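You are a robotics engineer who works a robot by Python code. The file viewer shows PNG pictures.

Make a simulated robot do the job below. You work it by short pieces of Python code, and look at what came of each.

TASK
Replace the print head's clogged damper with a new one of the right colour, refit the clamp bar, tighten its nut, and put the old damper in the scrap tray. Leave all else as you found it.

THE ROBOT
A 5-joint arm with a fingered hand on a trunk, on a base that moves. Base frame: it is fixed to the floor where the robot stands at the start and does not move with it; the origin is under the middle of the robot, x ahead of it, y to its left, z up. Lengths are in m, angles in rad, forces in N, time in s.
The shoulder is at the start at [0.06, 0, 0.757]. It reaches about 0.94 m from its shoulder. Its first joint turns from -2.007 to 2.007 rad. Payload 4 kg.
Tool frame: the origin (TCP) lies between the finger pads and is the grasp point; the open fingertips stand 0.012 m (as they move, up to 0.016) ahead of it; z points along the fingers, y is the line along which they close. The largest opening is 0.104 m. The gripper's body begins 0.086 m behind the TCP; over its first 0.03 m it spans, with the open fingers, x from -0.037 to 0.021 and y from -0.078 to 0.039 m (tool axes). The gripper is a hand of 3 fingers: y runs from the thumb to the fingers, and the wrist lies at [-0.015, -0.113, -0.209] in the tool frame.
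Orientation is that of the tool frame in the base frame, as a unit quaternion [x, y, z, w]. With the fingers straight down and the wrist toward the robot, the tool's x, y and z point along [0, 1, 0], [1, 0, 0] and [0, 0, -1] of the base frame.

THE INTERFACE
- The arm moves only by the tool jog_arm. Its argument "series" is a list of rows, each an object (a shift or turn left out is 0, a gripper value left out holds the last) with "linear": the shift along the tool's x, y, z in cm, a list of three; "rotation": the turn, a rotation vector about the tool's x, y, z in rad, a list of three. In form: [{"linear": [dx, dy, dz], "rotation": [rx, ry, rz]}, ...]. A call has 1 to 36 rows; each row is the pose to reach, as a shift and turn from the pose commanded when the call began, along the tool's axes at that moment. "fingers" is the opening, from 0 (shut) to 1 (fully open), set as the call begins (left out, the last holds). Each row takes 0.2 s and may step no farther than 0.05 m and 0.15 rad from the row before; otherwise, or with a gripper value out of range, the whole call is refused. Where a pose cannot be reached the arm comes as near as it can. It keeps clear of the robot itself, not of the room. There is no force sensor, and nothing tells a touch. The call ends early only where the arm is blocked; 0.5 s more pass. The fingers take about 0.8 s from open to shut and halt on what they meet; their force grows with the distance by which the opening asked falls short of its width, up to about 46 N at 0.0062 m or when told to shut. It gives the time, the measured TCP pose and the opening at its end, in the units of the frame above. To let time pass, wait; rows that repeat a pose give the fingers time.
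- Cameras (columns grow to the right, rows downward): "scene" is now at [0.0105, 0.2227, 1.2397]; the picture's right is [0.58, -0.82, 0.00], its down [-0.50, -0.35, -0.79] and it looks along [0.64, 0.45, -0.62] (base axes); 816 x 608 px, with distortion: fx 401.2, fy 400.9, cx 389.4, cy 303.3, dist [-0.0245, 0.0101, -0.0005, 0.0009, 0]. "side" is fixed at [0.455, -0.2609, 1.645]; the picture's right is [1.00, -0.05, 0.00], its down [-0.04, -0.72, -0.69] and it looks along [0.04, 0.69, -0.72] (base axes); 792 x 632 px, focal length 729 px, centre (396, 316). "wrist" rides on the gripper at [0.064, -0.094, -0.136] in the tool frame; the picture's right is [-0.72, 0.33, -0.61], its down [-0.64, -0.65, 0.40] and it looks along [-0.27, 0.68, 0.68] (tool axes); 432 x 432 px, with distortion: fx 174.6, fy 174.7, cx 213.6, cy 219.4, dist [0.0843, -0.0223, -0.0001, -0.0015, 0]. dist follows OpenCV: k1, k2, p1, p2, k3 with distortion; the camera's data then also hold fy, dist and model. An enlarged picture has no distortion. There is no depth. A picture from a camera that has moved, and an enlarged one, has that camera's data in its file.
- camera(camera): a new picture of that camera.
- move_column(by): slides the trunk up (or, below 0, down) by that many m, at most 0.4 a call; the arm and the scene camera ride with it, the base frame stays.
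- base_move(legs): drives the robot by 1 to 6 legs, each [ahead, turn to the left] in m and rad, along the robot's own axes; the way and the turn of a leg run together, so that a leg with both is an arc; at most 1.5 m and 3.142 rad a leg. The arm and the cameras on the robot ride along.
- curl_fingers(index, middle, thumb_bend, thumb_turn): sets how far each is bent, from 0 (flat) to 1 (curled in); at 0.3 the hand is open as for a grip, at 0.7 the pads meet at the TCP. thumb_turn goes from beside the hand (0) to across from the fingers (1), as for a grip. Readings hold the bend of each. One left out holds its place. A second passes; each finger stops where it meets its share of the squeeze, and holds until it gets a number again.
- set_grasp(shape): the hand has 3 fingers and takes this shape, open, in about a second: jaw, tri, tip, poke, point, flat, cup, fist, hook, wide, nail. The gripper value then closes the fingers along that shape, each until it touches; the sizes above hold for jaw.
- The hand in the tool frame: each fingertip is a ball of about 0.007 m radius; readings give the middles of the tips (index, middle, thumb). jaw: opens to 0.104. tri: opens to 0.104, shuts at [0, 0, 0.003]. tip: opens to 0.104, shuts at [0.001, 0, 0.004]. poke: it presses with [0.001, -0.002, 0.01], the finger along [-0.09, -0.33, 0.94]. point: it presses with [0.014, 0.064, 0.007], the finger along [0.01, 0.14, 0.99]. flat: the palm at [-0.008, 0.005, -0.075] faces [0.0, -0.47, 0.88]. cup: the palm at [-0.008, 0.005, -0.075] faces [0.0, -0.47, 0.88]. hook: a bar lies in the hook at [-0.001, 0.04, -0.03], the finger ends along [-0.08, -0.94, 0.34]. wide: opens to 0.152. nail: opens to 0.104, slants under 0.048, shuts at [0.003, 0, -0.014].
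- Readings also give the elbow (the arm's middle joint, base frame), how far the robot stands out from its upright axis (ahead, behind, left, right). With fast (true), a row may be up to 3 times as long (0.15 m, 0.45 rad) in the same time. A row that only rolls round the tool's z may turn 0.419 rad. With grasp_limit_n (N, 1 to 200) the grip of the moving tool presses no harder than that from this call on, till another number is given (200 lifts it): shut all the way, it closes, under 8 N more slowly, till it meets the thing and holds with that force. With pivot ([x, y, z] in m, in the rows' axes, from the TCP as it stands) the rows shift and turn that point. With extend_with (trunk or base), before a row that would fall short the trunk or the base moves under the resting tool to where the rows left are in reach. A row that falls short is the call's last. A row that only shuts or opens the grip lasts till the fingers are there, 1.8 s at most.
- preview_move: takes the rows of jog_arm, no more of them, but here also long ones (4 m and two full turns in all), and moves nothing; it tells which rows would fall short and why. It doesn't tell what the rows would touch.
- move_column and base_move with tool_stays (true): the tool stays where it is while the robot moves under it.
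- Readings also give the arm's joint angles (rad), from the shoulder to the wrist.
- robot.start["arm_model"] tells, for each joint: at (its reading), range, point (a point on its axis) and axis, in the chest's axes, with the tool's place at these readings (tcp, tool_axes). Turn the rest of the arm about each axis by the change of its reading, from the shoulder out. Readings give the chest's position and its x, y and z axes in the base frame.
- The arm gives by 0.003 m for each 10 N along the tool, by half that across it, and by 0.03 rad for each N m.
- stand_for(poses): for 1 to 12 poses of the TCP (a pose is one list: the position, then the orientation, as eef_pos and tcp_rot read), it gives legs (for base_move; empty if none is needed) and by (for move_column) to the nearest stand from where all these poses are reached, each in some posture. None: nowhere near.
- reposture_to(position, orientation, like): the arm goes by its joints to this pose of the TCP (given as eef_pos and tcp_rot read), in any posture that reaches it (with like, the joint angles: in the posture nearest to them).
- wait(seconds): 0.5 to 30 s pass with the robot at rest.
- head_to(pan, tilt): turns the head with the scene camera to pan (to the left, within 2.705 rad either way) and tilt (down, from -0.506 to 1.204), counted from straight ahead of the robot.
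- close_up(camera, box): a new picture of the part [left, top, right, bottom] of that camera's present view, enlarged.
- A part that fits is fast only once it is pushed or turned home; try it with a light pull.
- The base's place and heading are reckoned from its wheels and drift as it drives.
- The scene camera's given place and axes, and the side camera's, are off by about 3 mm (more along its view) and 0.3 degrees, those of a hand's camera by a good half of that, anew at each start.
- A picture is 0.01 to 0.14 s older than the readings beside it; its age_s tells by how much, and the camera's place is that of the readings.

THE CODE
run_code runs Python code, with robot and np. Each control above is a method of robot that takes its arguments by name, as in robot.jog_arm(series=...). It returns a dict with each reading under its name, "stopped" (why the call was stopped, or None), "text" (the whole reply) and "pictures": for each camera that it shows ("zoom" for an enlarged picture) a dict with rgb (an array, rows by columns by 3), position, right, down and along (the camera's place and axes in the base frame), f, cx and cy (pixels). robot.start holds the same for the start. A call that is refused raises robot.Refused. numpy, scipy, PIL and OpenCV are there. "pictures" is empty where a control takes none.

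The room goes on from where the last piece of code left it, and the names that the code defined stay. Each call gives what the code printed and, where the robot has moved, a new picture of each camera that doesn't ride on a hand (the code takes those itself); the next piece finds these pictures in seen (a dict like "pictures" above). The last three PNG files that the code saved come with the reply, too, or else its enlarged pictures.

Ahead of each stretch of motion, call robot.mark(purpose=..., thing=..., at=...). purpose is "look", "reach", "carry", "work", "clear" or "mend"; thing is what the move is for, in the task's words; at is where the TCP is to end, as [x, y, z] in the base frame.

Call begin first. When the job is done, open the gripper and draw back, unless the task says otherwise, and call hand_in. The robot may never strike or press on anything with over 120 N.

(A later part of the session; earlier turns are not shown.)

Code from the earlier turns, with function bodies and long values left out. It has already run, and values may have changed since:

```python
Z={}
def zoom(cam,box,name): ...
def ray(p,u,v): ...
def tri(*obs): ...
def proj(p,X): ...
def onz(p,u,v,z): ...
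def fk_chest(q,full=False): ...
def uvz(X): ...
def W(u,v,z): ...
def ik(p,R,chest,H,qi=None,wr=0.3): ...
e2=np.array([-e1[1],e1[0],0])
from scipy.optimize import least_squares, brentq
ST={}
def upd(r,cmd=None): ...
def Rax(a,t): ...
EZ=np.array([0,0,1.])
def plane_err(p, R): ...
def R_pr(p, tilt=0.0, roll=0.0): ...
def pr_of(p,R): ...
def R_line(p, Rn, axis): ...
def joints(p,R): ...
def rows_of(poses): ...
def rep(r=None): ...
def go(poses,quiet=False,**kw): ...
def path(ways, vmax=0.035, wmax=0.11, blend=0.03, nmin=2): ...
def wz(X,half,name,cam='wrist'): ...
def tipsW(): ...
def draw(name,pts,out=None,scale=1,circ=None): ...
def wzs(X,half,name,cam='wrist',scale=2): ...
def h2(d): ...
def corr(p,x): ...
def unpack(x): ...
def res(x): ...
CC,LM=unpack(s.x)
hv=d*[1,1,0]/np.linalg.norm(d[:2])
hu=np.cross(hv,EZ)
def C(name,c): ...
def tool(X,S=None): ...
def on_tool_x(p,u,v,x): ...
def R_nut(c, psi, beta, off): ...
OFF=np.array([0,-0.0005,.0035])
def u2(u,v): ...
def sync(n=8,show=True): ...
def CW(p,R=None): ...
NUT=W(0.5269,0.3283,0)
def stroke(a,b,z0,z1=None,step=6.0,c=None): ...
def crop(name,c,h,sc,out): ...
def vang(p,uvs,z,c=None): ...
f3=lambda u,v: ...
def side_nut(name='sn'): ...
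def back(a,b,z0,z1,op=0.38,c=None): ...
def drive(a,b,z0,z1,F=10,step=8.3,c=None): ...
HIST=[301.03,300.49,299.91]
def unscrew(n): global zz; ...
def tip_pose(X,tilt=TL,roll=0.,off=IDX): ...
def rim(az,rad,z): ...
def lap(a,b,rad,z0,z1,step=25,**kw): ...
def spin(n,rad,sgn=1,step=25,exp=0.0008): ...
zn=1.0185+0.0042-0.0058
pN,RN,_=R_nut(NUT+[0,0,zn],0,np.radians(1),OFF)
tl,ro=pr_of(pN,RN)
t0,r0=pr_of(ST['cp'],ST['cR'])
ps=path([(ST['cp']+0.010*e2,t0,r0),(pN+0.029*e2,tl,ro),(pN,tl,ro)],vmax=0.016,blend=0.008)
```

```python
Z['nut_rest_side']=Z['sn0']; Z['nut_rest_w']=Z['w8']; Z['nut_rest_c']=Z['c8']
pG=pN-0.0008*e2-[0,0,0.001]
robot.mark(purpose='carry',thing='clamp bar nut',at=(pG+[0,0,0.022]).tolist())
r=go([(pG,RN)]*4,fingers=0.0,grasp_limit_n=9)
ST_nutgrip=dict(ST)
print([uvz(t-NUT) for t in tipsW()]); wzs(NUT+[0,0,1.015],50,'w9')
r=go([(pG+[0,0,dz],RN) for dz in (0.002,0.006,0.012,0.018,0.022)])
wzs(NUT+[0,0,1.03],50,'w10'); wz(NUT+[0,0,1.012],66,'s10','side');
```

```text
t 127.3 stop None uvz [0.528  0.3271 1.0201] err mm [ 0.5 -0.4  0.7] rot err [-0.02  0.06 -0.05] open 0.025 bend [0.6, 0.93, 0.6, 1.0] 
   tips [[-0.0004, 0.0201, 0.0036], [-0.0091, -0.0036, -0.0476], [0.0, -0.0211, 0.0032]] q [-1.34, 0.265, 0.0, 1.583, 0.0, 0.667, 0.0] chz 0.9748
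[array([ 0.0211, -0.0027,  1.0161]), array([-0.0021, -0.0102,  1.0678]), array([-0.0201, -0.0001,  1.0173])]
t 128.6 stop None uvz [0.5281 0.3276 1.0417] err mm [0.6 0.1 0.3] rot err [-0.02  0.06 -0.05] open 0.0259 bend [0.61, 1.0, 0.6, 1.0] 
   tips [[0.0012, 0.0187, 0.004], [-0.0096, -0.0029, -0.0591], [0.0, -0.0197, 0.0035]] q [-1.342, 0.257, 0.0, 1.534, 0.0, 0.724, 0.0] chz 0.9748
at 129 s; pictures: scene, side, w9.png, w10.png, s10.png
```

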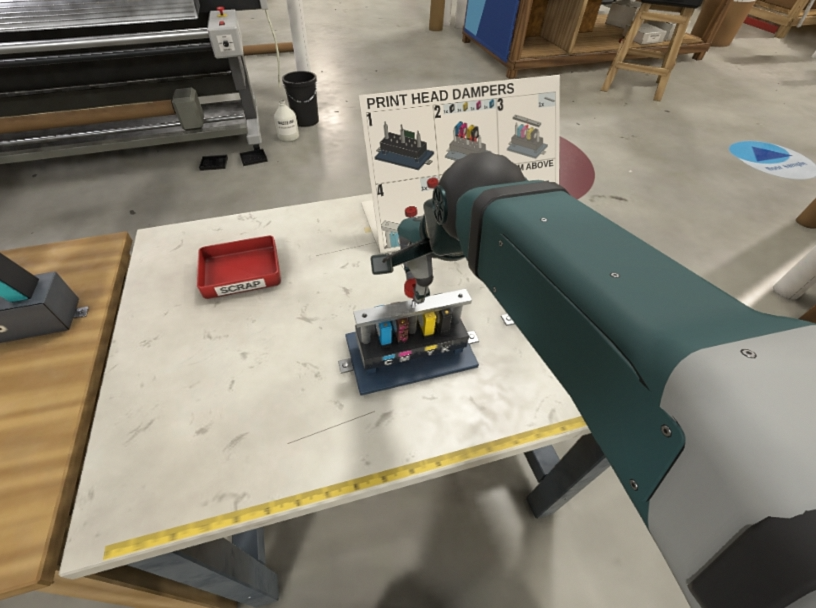

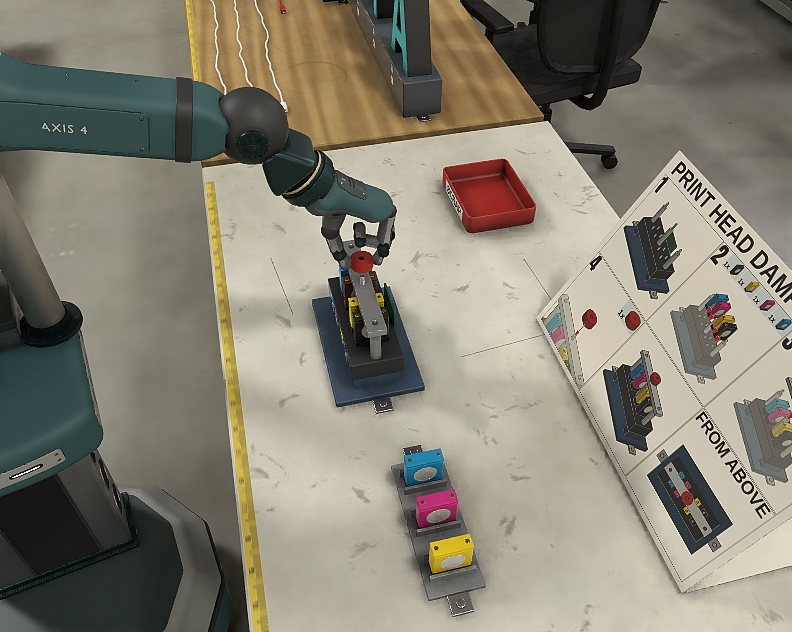

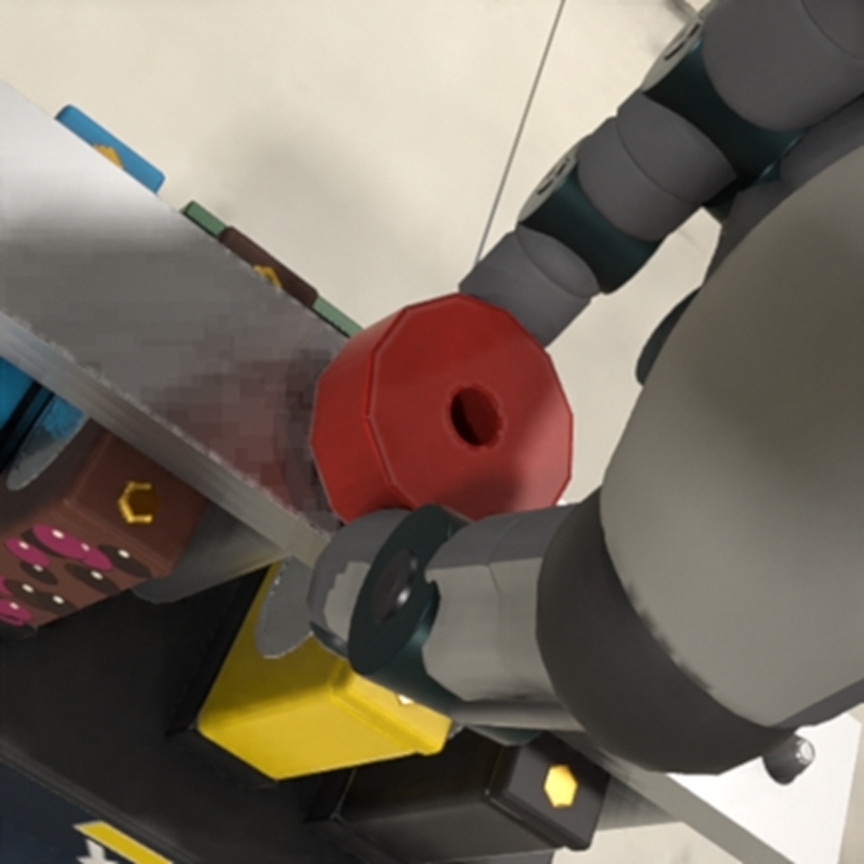

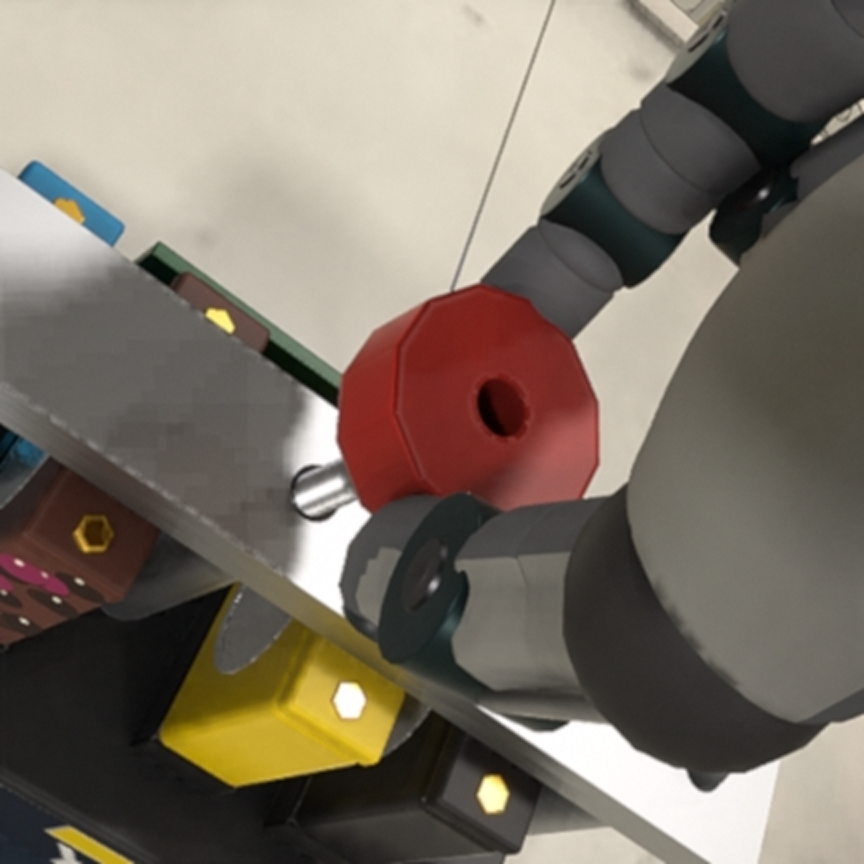

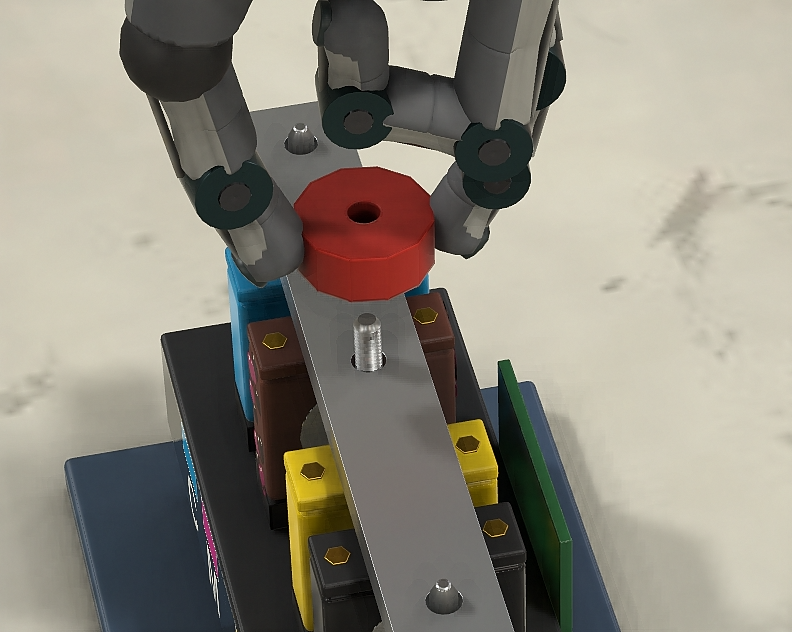

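```python
zoom('side',[230,235,362,340],'sd_scr'); zoom('scene',[270,380,406,481],'B_scr');
```

```text
at 129 s; pictures: sd_scr.png, B_scr.png
```

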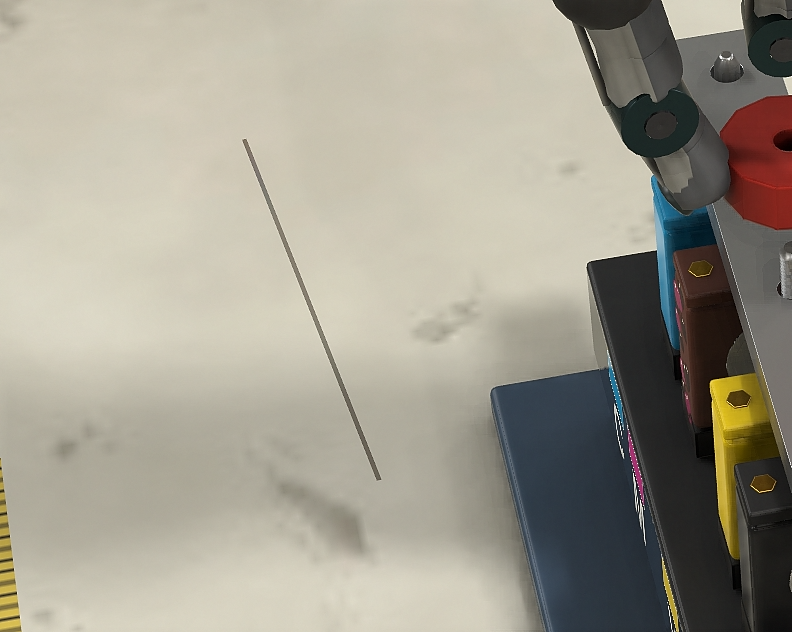

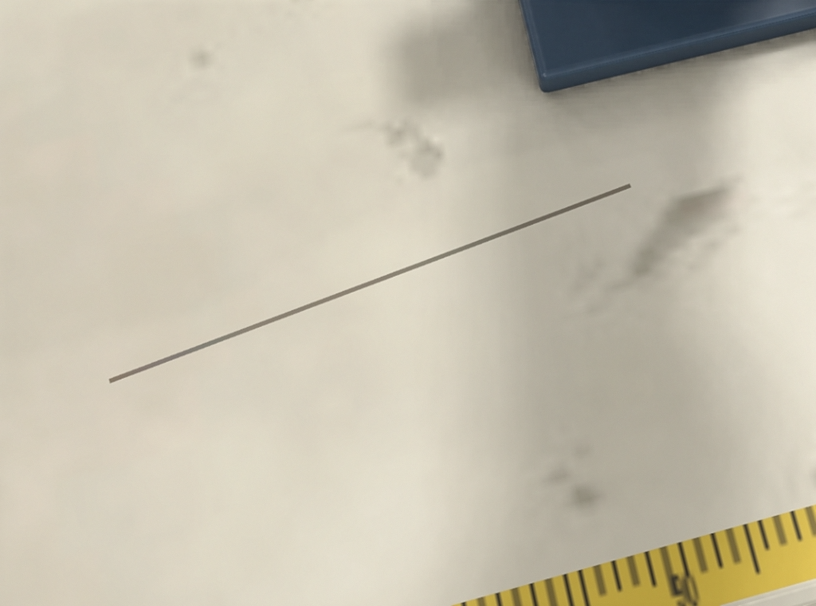

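```python
for s,t in [((244.5,139.5),(109.5,381)),((378.5,479.5),(630.5,185.5))]:
    X,e=tri((C('sd_scr','side'),*s),(C('B_scr','scB'),*t)); print(uvz(X),e)
ZT=X[2]
Xs,e=tri((C('s10','side'),364.5,212.5),(CW(Z['w10']),*u2(503,406))); print('nut top',uvz(Xs),e,tool(Xs))
print('stud top',uvz(onz(C('s10','side'),367,318,1.014)))
PN=W(0.42,0.21,ZT+0.0173+(ST['p'][2]-Xs[2]))
print(uvz(PN)); tl,ro=pr_of(ST['cp'],ST['cR'])
ps=path([(W(0.43,0.22,1.05),tl,ro),(PN+[0,0,0.05],tl,ro),(PN+[0,0,0.006],tl,ro)],vmax=0.03,blend=0.05)
print(len(ps),joints(*ps[-1]),robot.preview_move(series=rows_of(ps))['text'])
```

```text
[0.4236 0.5455 0.8815] [0.0002, 0.0002]
[0.4387 0.412  0.8821] [0.0002, 0.0002]
nut top [0.528  0.3282 1.0435] [0.0001, 0.0001] [ 0.0007 -0.0001 -0.0018]
stud top [0.5275 0.3281 1.014 ]
[0.42   0.21   0.8976]
12 (array([-62.6,   8.4, 119.9,  15.7,  -0. ]), np.float64(0.0)) every row is in reach
fingertips at the last pose, as now bent (base frame): [[0.392, 0.284, 0.9], [0.37, 0.277, 0.963], [0.353, 0.288, 0.901]]
at 129 s; pictures: scene, side
```

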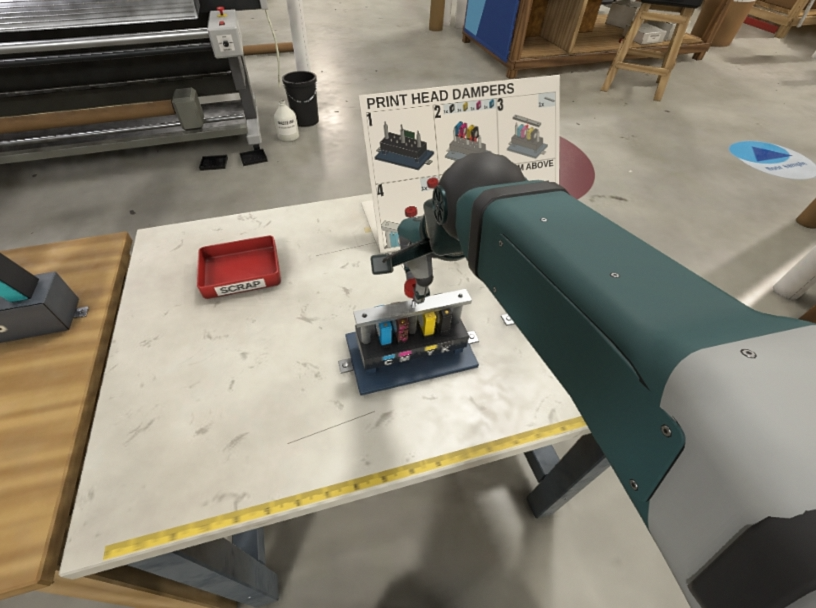

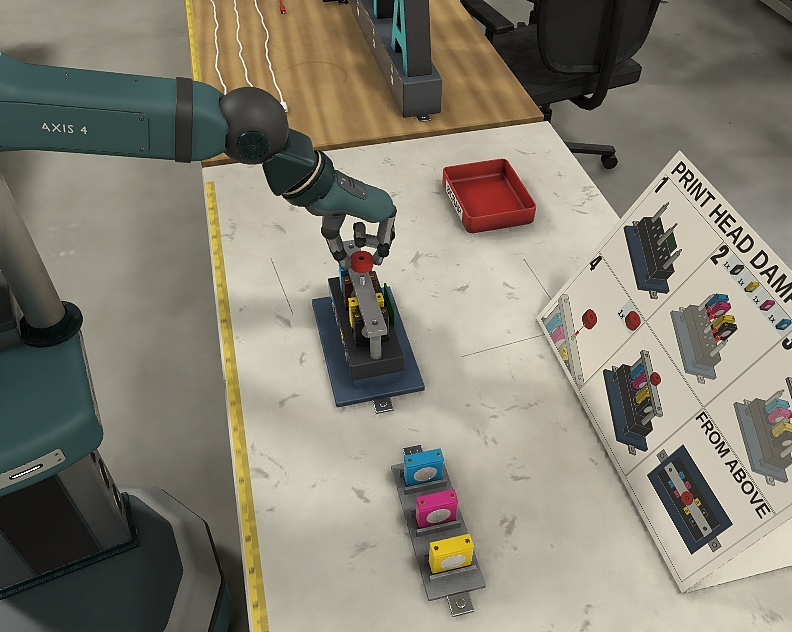

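```python
robot.mark(purpose='carry',thing='clamp bar nut',at=PN.tolist())
ps+= [(PN+[0,0,dz],R_pr(PN,tl,ro)) for dz in (0.002,0.0)]
r=go(ps)
wzs(PN,50,'w11'); wz(PN,66,'s11','side');
```

```text
t 131.7 stop None uvz [0.4194 0.2101 0.8979] err mm [-0.6  0.1  0.3] rot err [-0.04 -0.02  0.08] open 0.0258 bend [0.61, 1.0, 0.6, 1.0] 
   tips [[0.0012, 0.0187, 0.004], [-0.0096, -0.0029, -0.0591], [0.0, -0.0197, 0.0035]] q [-1.091, 0.152, 0.0, 2.107, 0.0, 0.255, -0.002] chz 0.9748
at 132 s; pictures: scene, side, w11.png, s11.png
```

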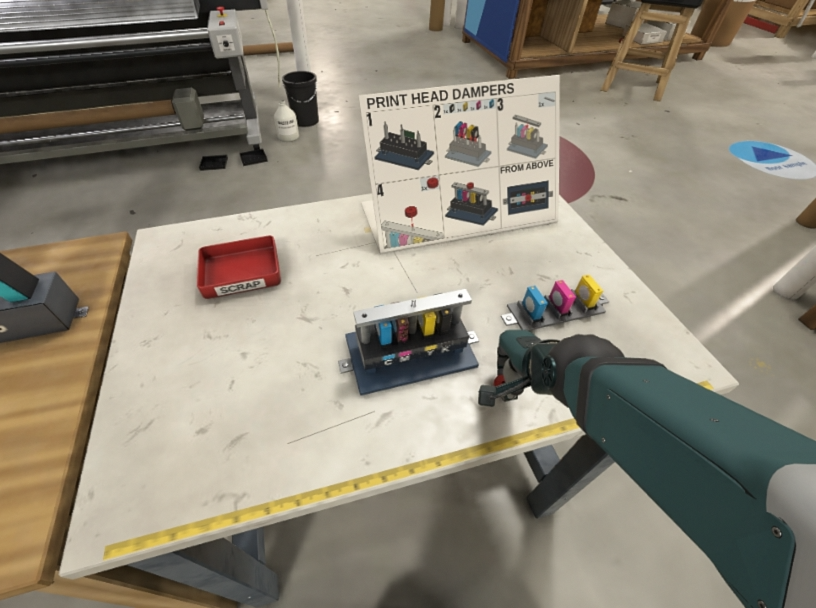

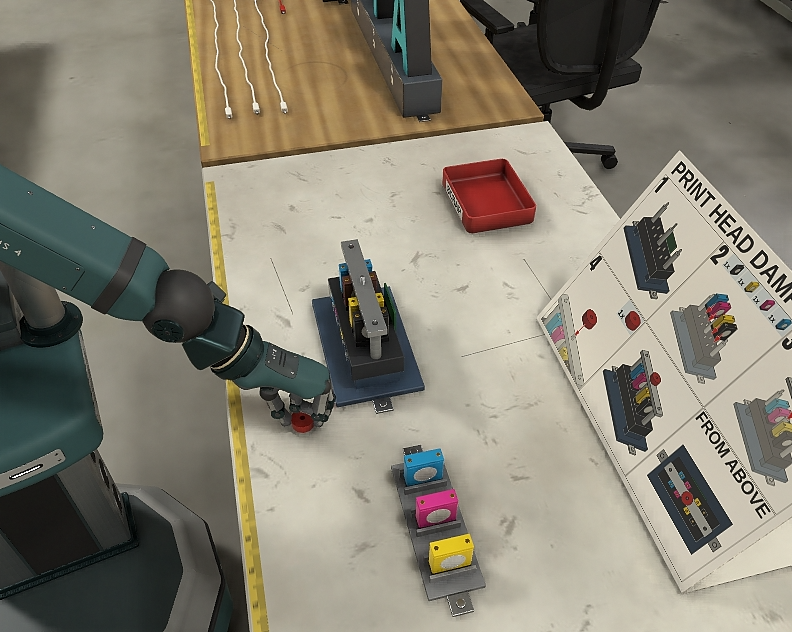

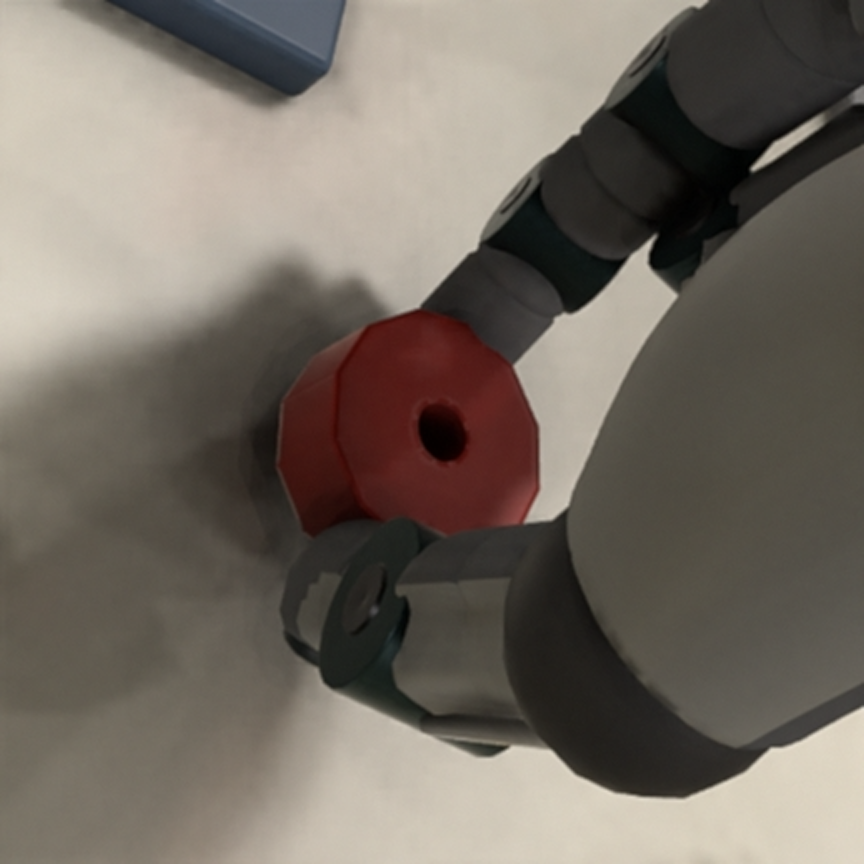

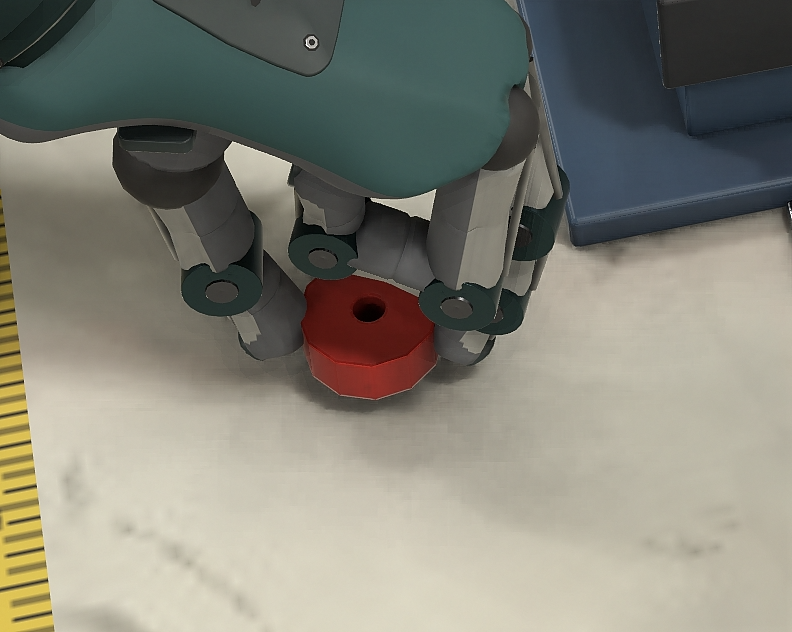

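```python
robot.mark(purpose='clear',thing='clamp bar nut',at=(PN+[0,0,0.05]).tolist())
r=go([(ST['cp'],ST['cR'])]*2,fingers=0.42,quiet=True)
HC=W(0.5272,0.3283,0)   # head centre
pB=HC+0.001*hv+[0,0,1.0025]
RB,t=R_line(pB,np.array([hv,hu,-EZ]).T,hu); tlB,roB=pr_of(pB,RB); print(np.degrees([t,tlB,roB]))
robot.mark(purpose='reach',thing='clamp bar',at=pB.tolist())
ps=path([(PN+[0,0,0.06],tl,ro),(W(0.44,0.27,1.055),tlB,roB),(pB+[0,0,0.045],tlB,roB)],vmax=0.035,blend=0.04)
r=go(ps)
r=robot.set_grasp(shape='jaw'); upd(r)
sync(6)
r=go([(pB+[0,0,dz],RB) for dz in (0.040,0.030,0.018,0.008,0.002,0)],fingers=0.38)
print([uvz(t-HC) for t in tipsW()])
wzs(pB,60,'w12'); wz(pB,66,'s12','side'); wz(PN,66,'s12n','side');
```

```text
[-1.5274 -0.027  -2.5369]
t 135.5 stop None uvz [0.5256 0.3294 1.047 ] err mm [-1.6  0.1 -0.5] rot err [-0.07  0.31  0.06] open 0.0446 bend [0.53, 0.93, 0.52, 1.0] 
   tips [[0.0002, 0.0292, 0.0051], [-0.009, -0.0029, -0.0472], [0.0009, -0.0301, 0.0027]] q [-1.347, 0.244, 0.0, 1.538, 0.0, 0.719, -0.047] chz 0.9748
sync [-0.5 -0.1  0.7] [-0.02 -0.01  0.  ]
t 138.1 stop None uvz [0.5279 0.3289 1.0032] err mm [ 0.7 -0.4  0.7] rot err [-0.07  0.31 -0.03] open 0.039 bend [0.55, 0.55, 0.56, 1.0] 
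   tips [[0.0064, 0.027, 0.0041], [-0.0108, 0.0274, 0.0049], [-0.0006, -0.0278, 0.0028]] q [-1.346, 0.269, 0.0, 1.634, 0.0, 0.597, -0.047] chz 0.9748
[array([0.0278, 0.0066, 0.9988]), array([ 0.028 , -0.0106,  0.9985]), array([-0.0271,  0.0002,  1.0006])]
at 138 s; pictures: scene, side, w12.png, s12.png, s12n.png
```

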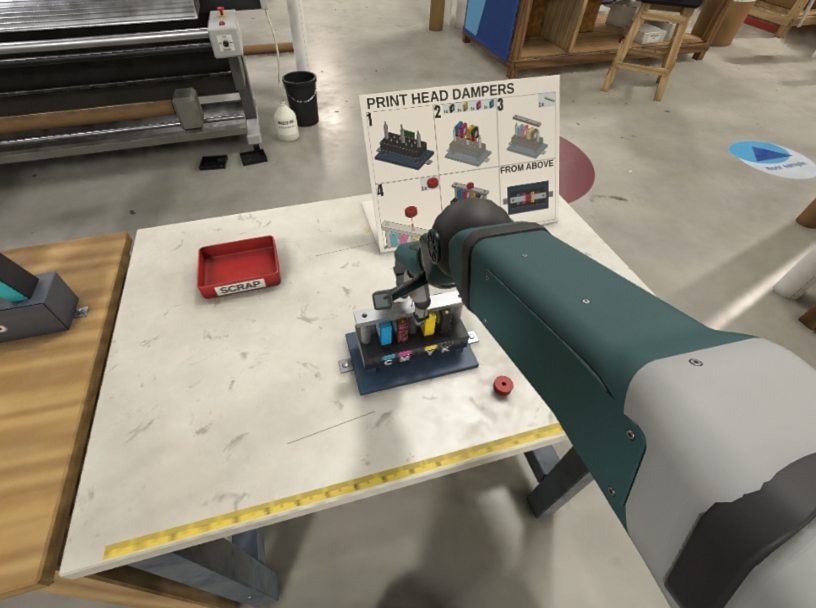

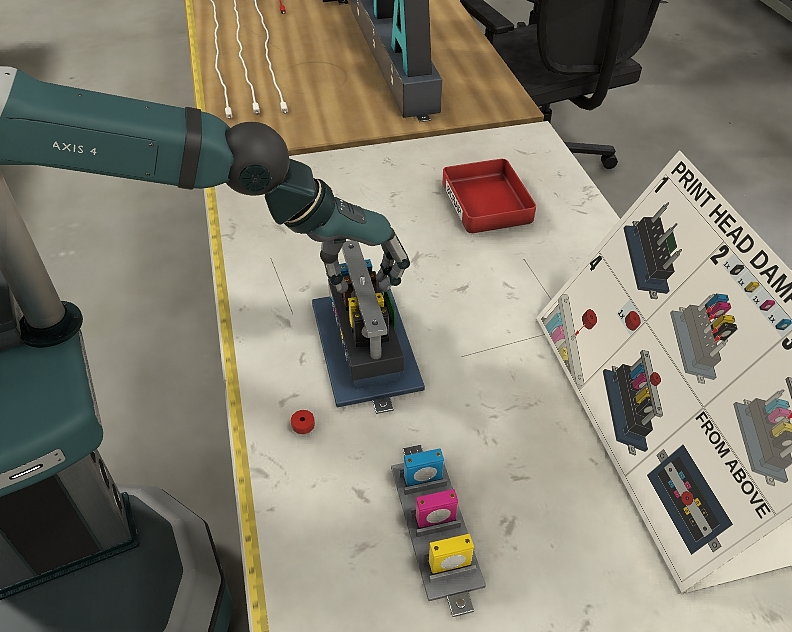

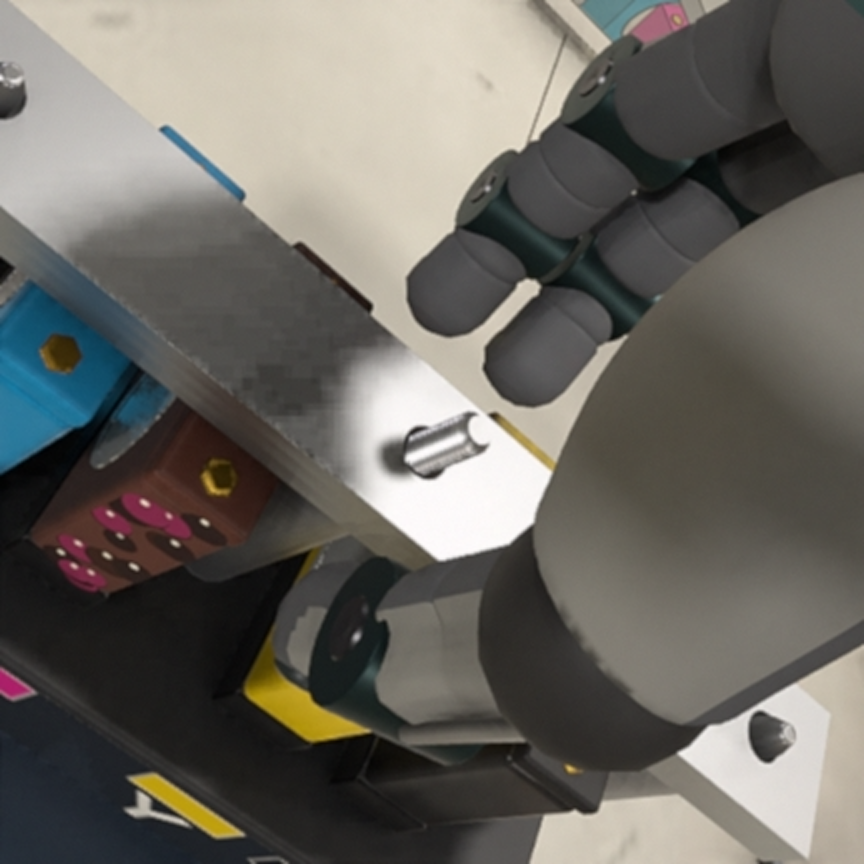

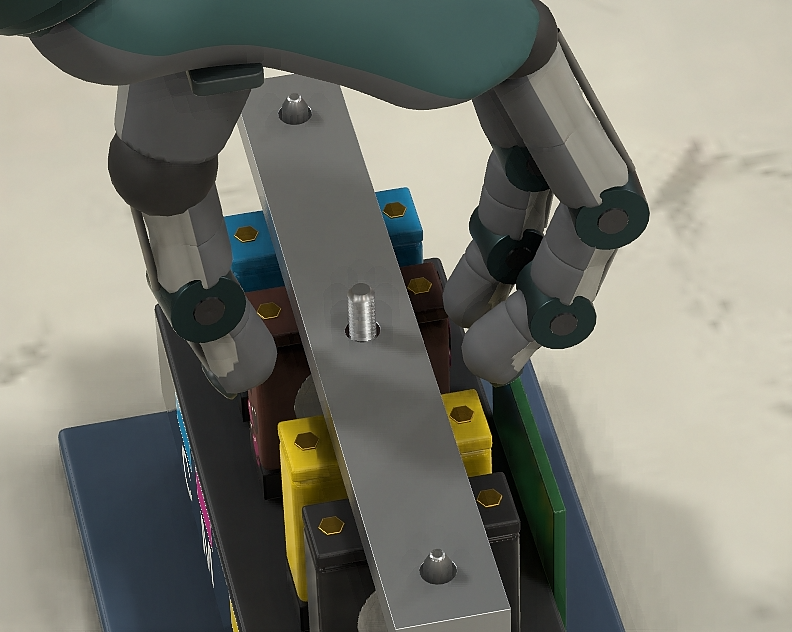

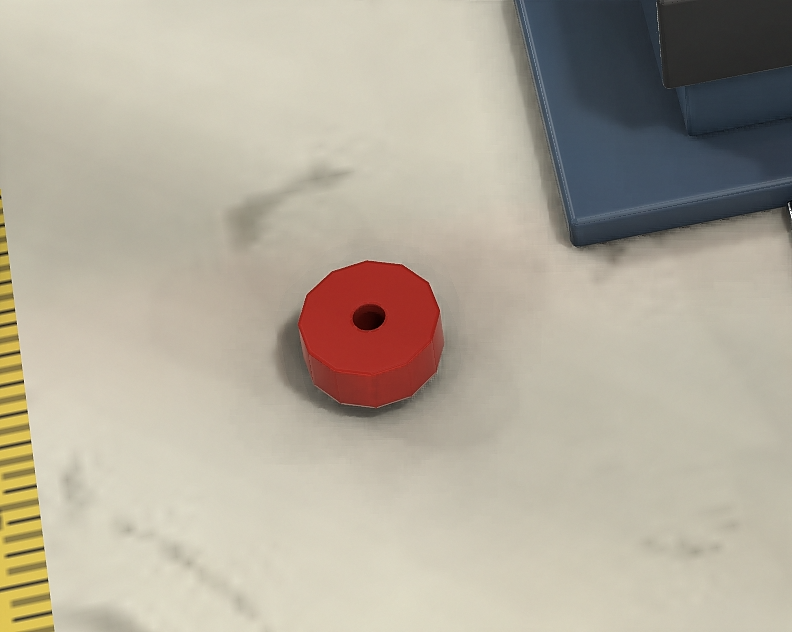

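```python
def locate(obs,LMs=None,rot=True):
    # rigid shift (and yaw) of the landmark set that fits the pictures; obs=[(pic,{name:uv})]
    LMs=LMs or LM; c=HC
    def f(x):
        R=Rax(EZ,x[3]) if rot else np.eye(3)
        return np.r_[np.concatenate([proj(p,c+R@(LMs[k]-c)+x[:3])-uv for p,d in obs for k,uv in d.items()]),1e-3*x[3]]
    s=least_squares(f,np.zeros(4),x_scale=1e-3); print('shift mm',(1000*uvz(s.x[:3])).round(2),'yaw',np.degrees(s.x[3]).round(2),'rms',np.sqrt(np.mean(s.fun**2)).round(2)); return s.x
locate([(CW(Z['w12']),h2({'Cf':(60,354),'Mf':(219,478),'pinK':(788,733),'pinC':(12,74)}))]);
X,e=tri((CW(Z['w12']),*u2(478,430)),(C('s12','side'),361,289)); print('stud',uvz(X),e); LM['stud']=X
print(uvz(onz(C('s12n','side'),369,317,ZT+0.0173)),uvz(onz(C('s12n','side'),369,317,ZT+0.0145)))
```

```text
shift mm [-0.83 -0.1  -0.63] yaw -0.02 rms 0.13
stud [0.5272 0.3288 1.0127] [0.0006, 0.0006]
[0.4214 0.2107 0.8994] [0.4215 0.2128 0.8966]
at 138 s; pictures: none, as the robot has not moved
```

```python
pB2=pB+0.0012*hv+[0,0,-0.0016]
RB2,t=R_line(pB2,Rax(hv,np.radians(-1))@np.array([hv,hu,-EZ]).T,hu); tlB,roB=pr_of(pB2,RB2)
r=go([(pB2,RB2)]*5,fingers=0.0,grasp_limit_n=20)
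print([uvz(t-HC) for t in tipsW()]); ST_bar=dict(ST)
wzs(pB,75,'w13'); wz(pB,66,'s13','side')
robot.mark(purpose='carry',thing='clamp bar',at=(pB2+[0,0,0.03]).tolist())
r=go([(pB2+[0,0,dz],RB2) for dz in (0.002,0.005,0.010,0.016,0.023,0.029,0.032)])
wzs(pB2+[0,0,0.03],75,'w14'); wz(pB,66,'s14','side');
```

```text
t 139.6 stop None uvz [0.5286 0.3297 0.9998] err mm [ 1.4 -0.8 -1.1] rot err [0.04 0.07 0.05] open 0.0237 bend [0.63, 0.58, 0.62, 1.0] 
   tips [[0.0056, 0.0171, 0.0045], [-0.0109, 0.0219, 0.0039], [-0.0006, -0.016, 0.0025]] q [-1.349, 0.26, 0.0, 1.658, 0.0, 0.56, -0.044] chz 0.9748
[array([0.0186, 0.0067, 0.9954]), array([ 0.0232, -0.0098,  0.9965]), array([-0.0146,  0.0009,  0.9971])]
t 141.3 stop None uvz [0.5283 0.3276 1.0317] err mm [ 1.1 -2.9 -1.2] rot err [-0.02  0.32 -0.28] open 0.0222 bend [0.62, 0.63, 0.63, 1.0] 
   tips [[0.0076, 0.0171, 0.0048], [-0.0114, 0.0186, 0.0026], [-0.0005, -0.0151, 0.0025]] q [-1.346, 0.244, 0.0, 1.59, 0.0, 0.649, -0.042] chz 0.9754
at 141 s; pictures: scene, side, s13.png, w14.png, s14.png
```

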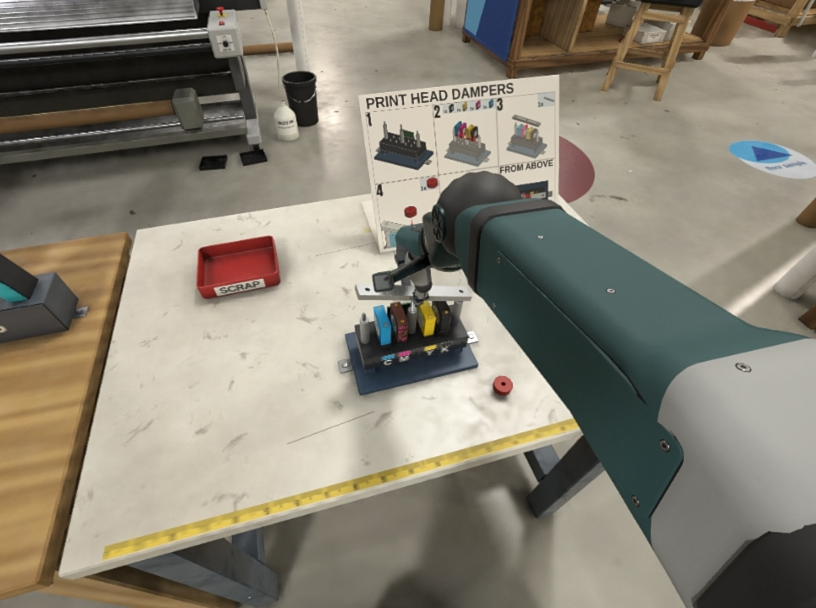

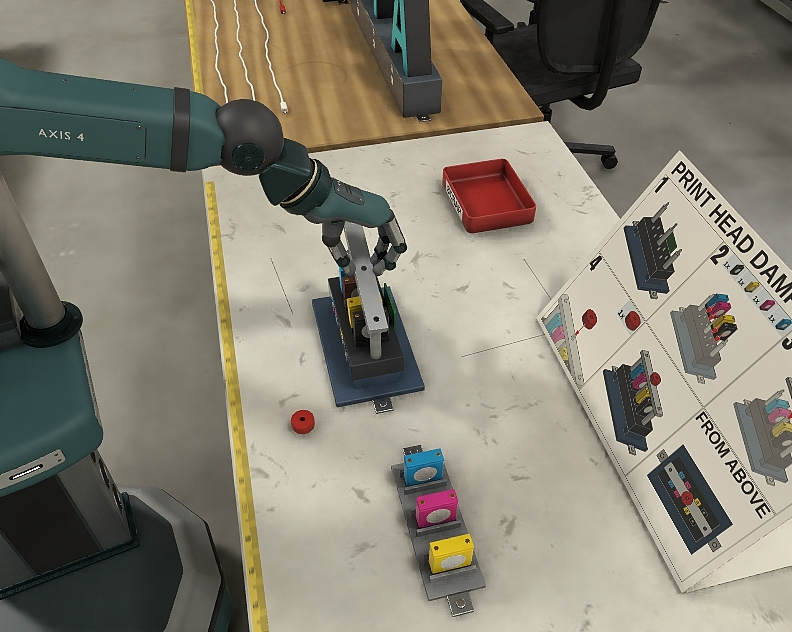

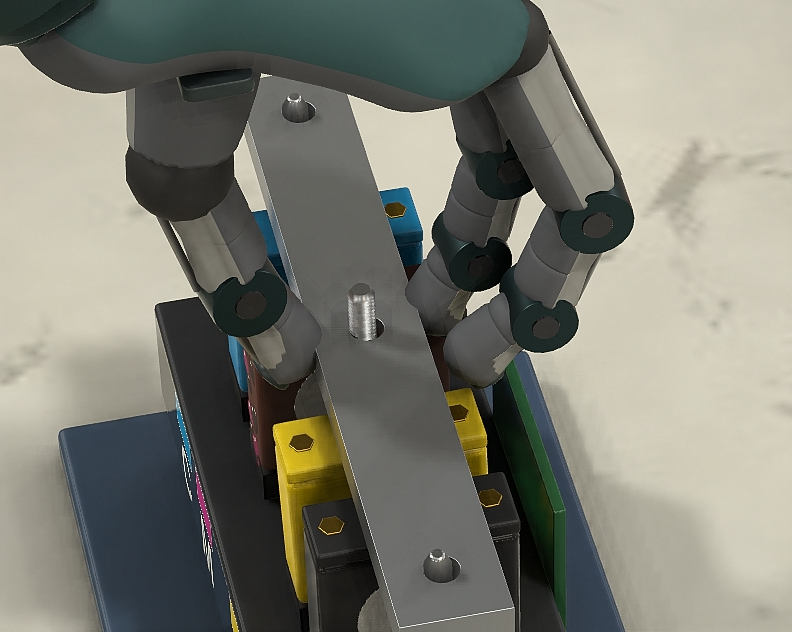

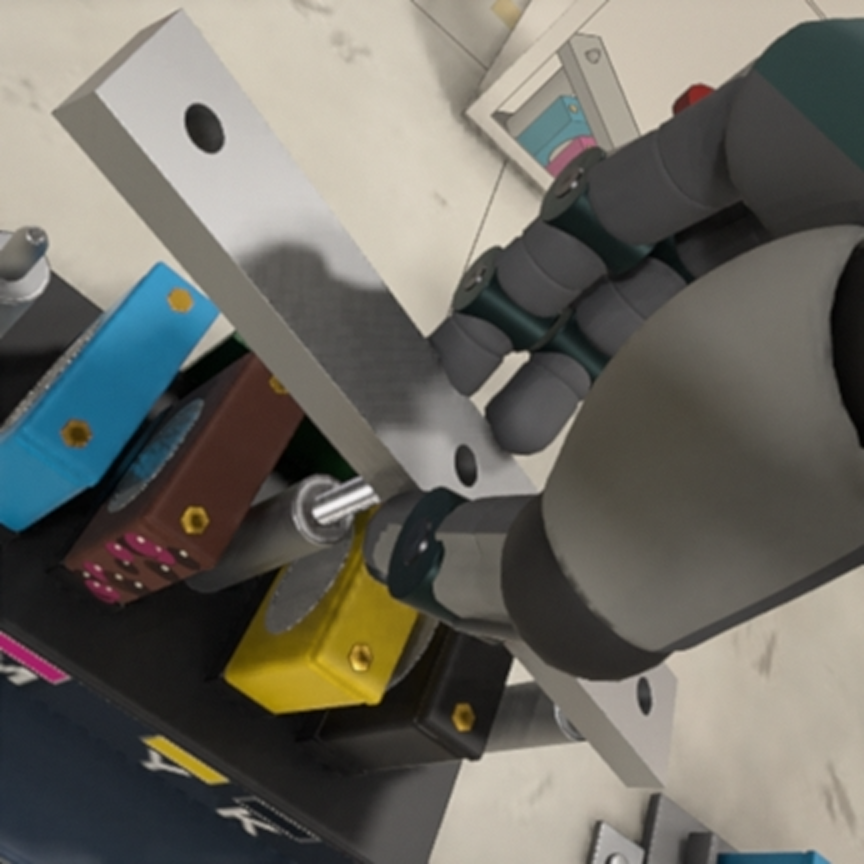

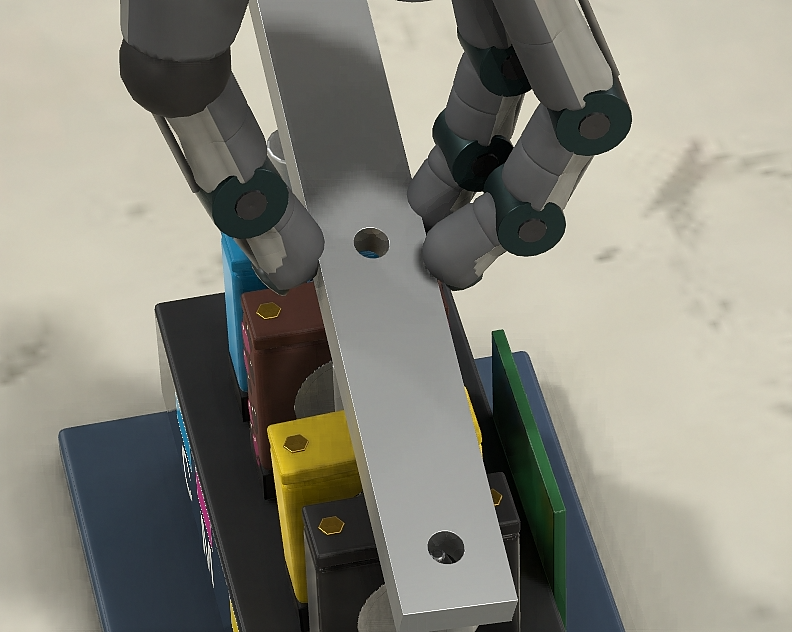

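```python
w=CW(Z['w14']); s=C('s14','side')
Xc,e=tri((w,*u2(466,465)),(s,371,242)); print('centre hole',uvz(Xc-HC),e)
Xk,e=tri((w,*u2(644,696)),(s,446,547)); print('K hole',uvz(Xk-HC),e)
print('C hole',uvz(2*Xc-Xk-HC),proj(w,2*Xc-Xk)*2, 'pitch',np.degrees(np.arcsin((Xc-Xk)[2]/np.linalg.norm(Xc-Xk))))
for k,a,b in [('Yf',(361,657),(295,443)),('Mf',(194,520),(268,311)),('Kf',(463,716),(331,524))]:
    X,e=tri((w,*u2(*a)),(s,*b)); print(k,(1000*uvz(X-LM[k])).round(1),e)
print([uvz(t-HC) for t in tipsW()])
wz(HC+[0,0,0.99],68,'c14','scene'); wzs(LM['Yf']-[0,0,0.02],36,'w14b'); wzs(LM['pinK'],36,'w14c');
```

```text
centre hole [ 0.0015 -0.0056  1.0312] [0.0004, 0.0004]
K hole [ 0.0004 -0.0757  1.0103] [0.0006, 0.0006]
C hole [0.0026 0.0646 1.0521] [204.2794 124.2045] pitch 16.61522855313505
Yf [-2.9 -0.8  0.6] [0.0004, 0.0004]
Mf [-0.5 -1.1  0.7] [0.0004, 0.0004]
Kf [-0.5 -0.5  0.9] [0.0005, 0.0005]
[array([0.0183, 0.0065, 1.0269]), array([ 0.0195, -0.0124,  1.0296]), array([-0.014, -0.001,  1.029])]
at 141 s; pictures: c14.png, w14b.png, w14c.png
```

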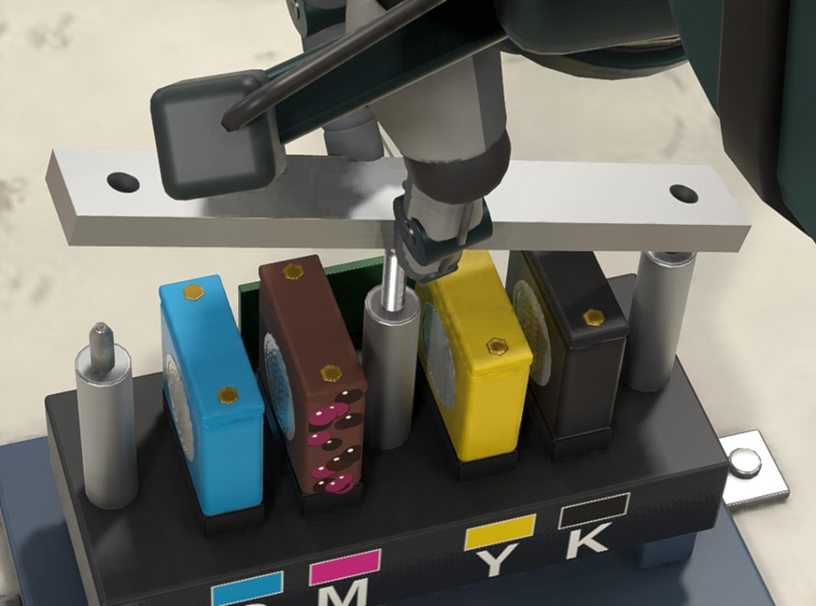

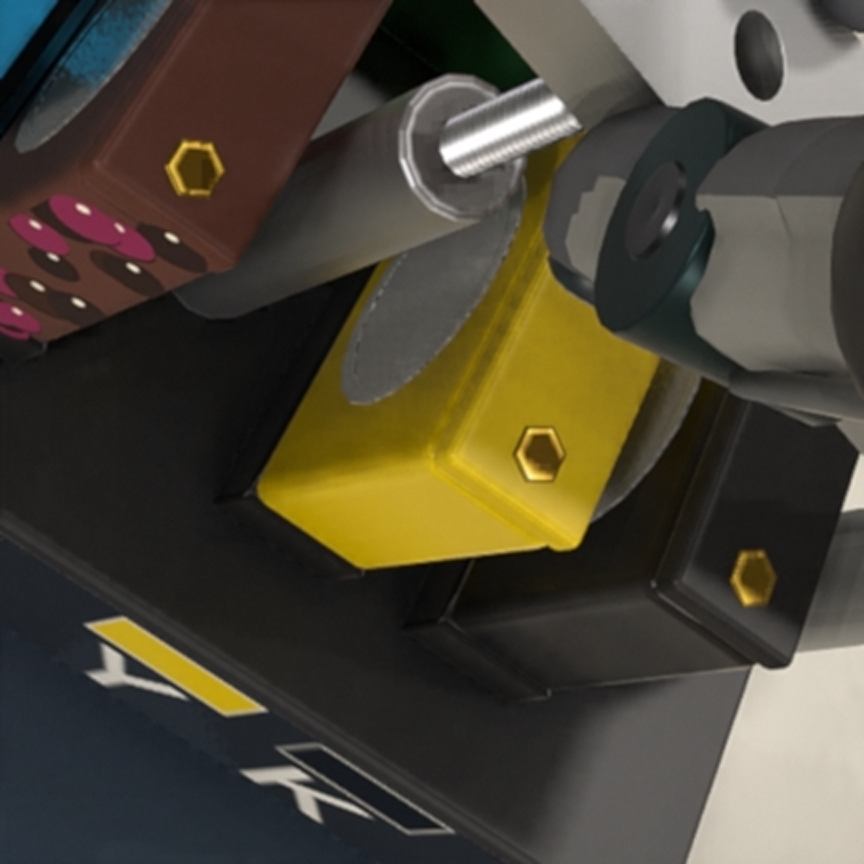

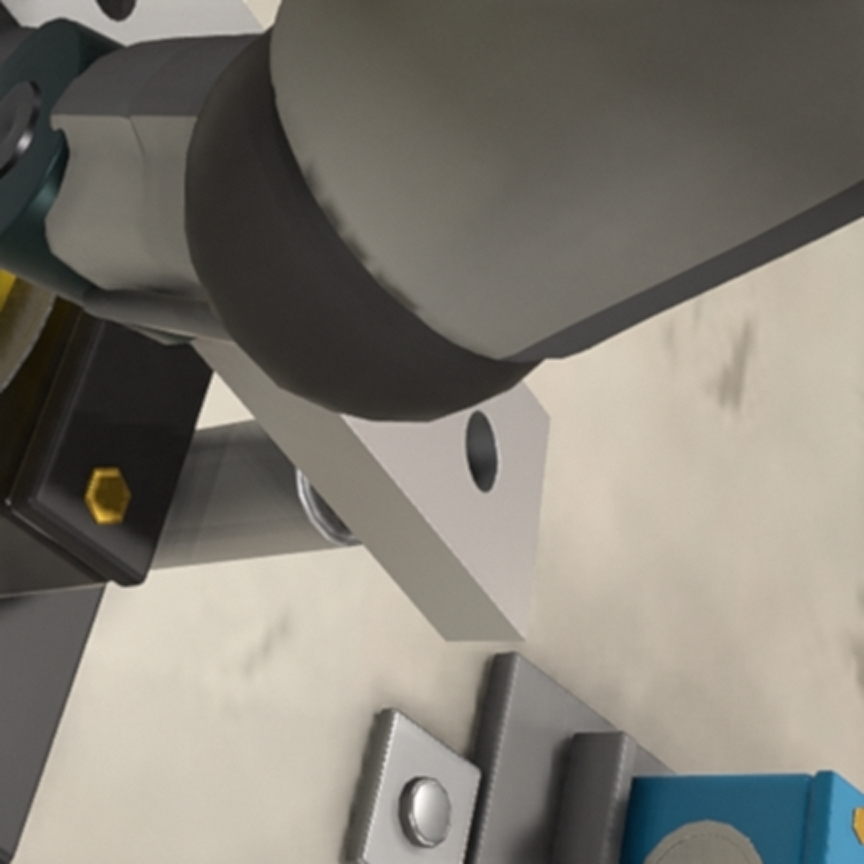

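```python
robot.mark(purpose='mend',thing='clamp bar',at=(pB2+[0,0,0.055]).tolist())
pts=[pB2-dv*hv+[0,0,dz] for dv,dz in ((0.002,0.032),(0.0035,0.034),(0.0045,0.038),(0.005,0.044),(0.005,0.051),(0.005,0.055))]
r=go([(p,R_pr(p,tlB,roB)) for p in pts])
wzs(ST['p'],75,'w15'); wz(pB,66,'s15','side'); wz(HC+[0,0,1.01],68,'c15','scene');
```

```text
t 142.8 stop None uvz [0.5271 0.3254 1.0555] err mm [-0.  -0.1 -0.4] rot err [ 0.02 -0.09  0.11] open 0.022 bend [0.61, 0.63, 0.63, 1.0] 
   tips [[0.0077, 0.0179, 0.0043], [-0.0114, 0.0186, 0.0026], [-0.0007, -0.014, 0.0025]] q [-1.34, 0.232, 0.0, 1.538, 0.0, 0.709, -0.045] chz 0.9743
at 143 s; pictures: scene, side, w15.png, s15.png, c15.png
```

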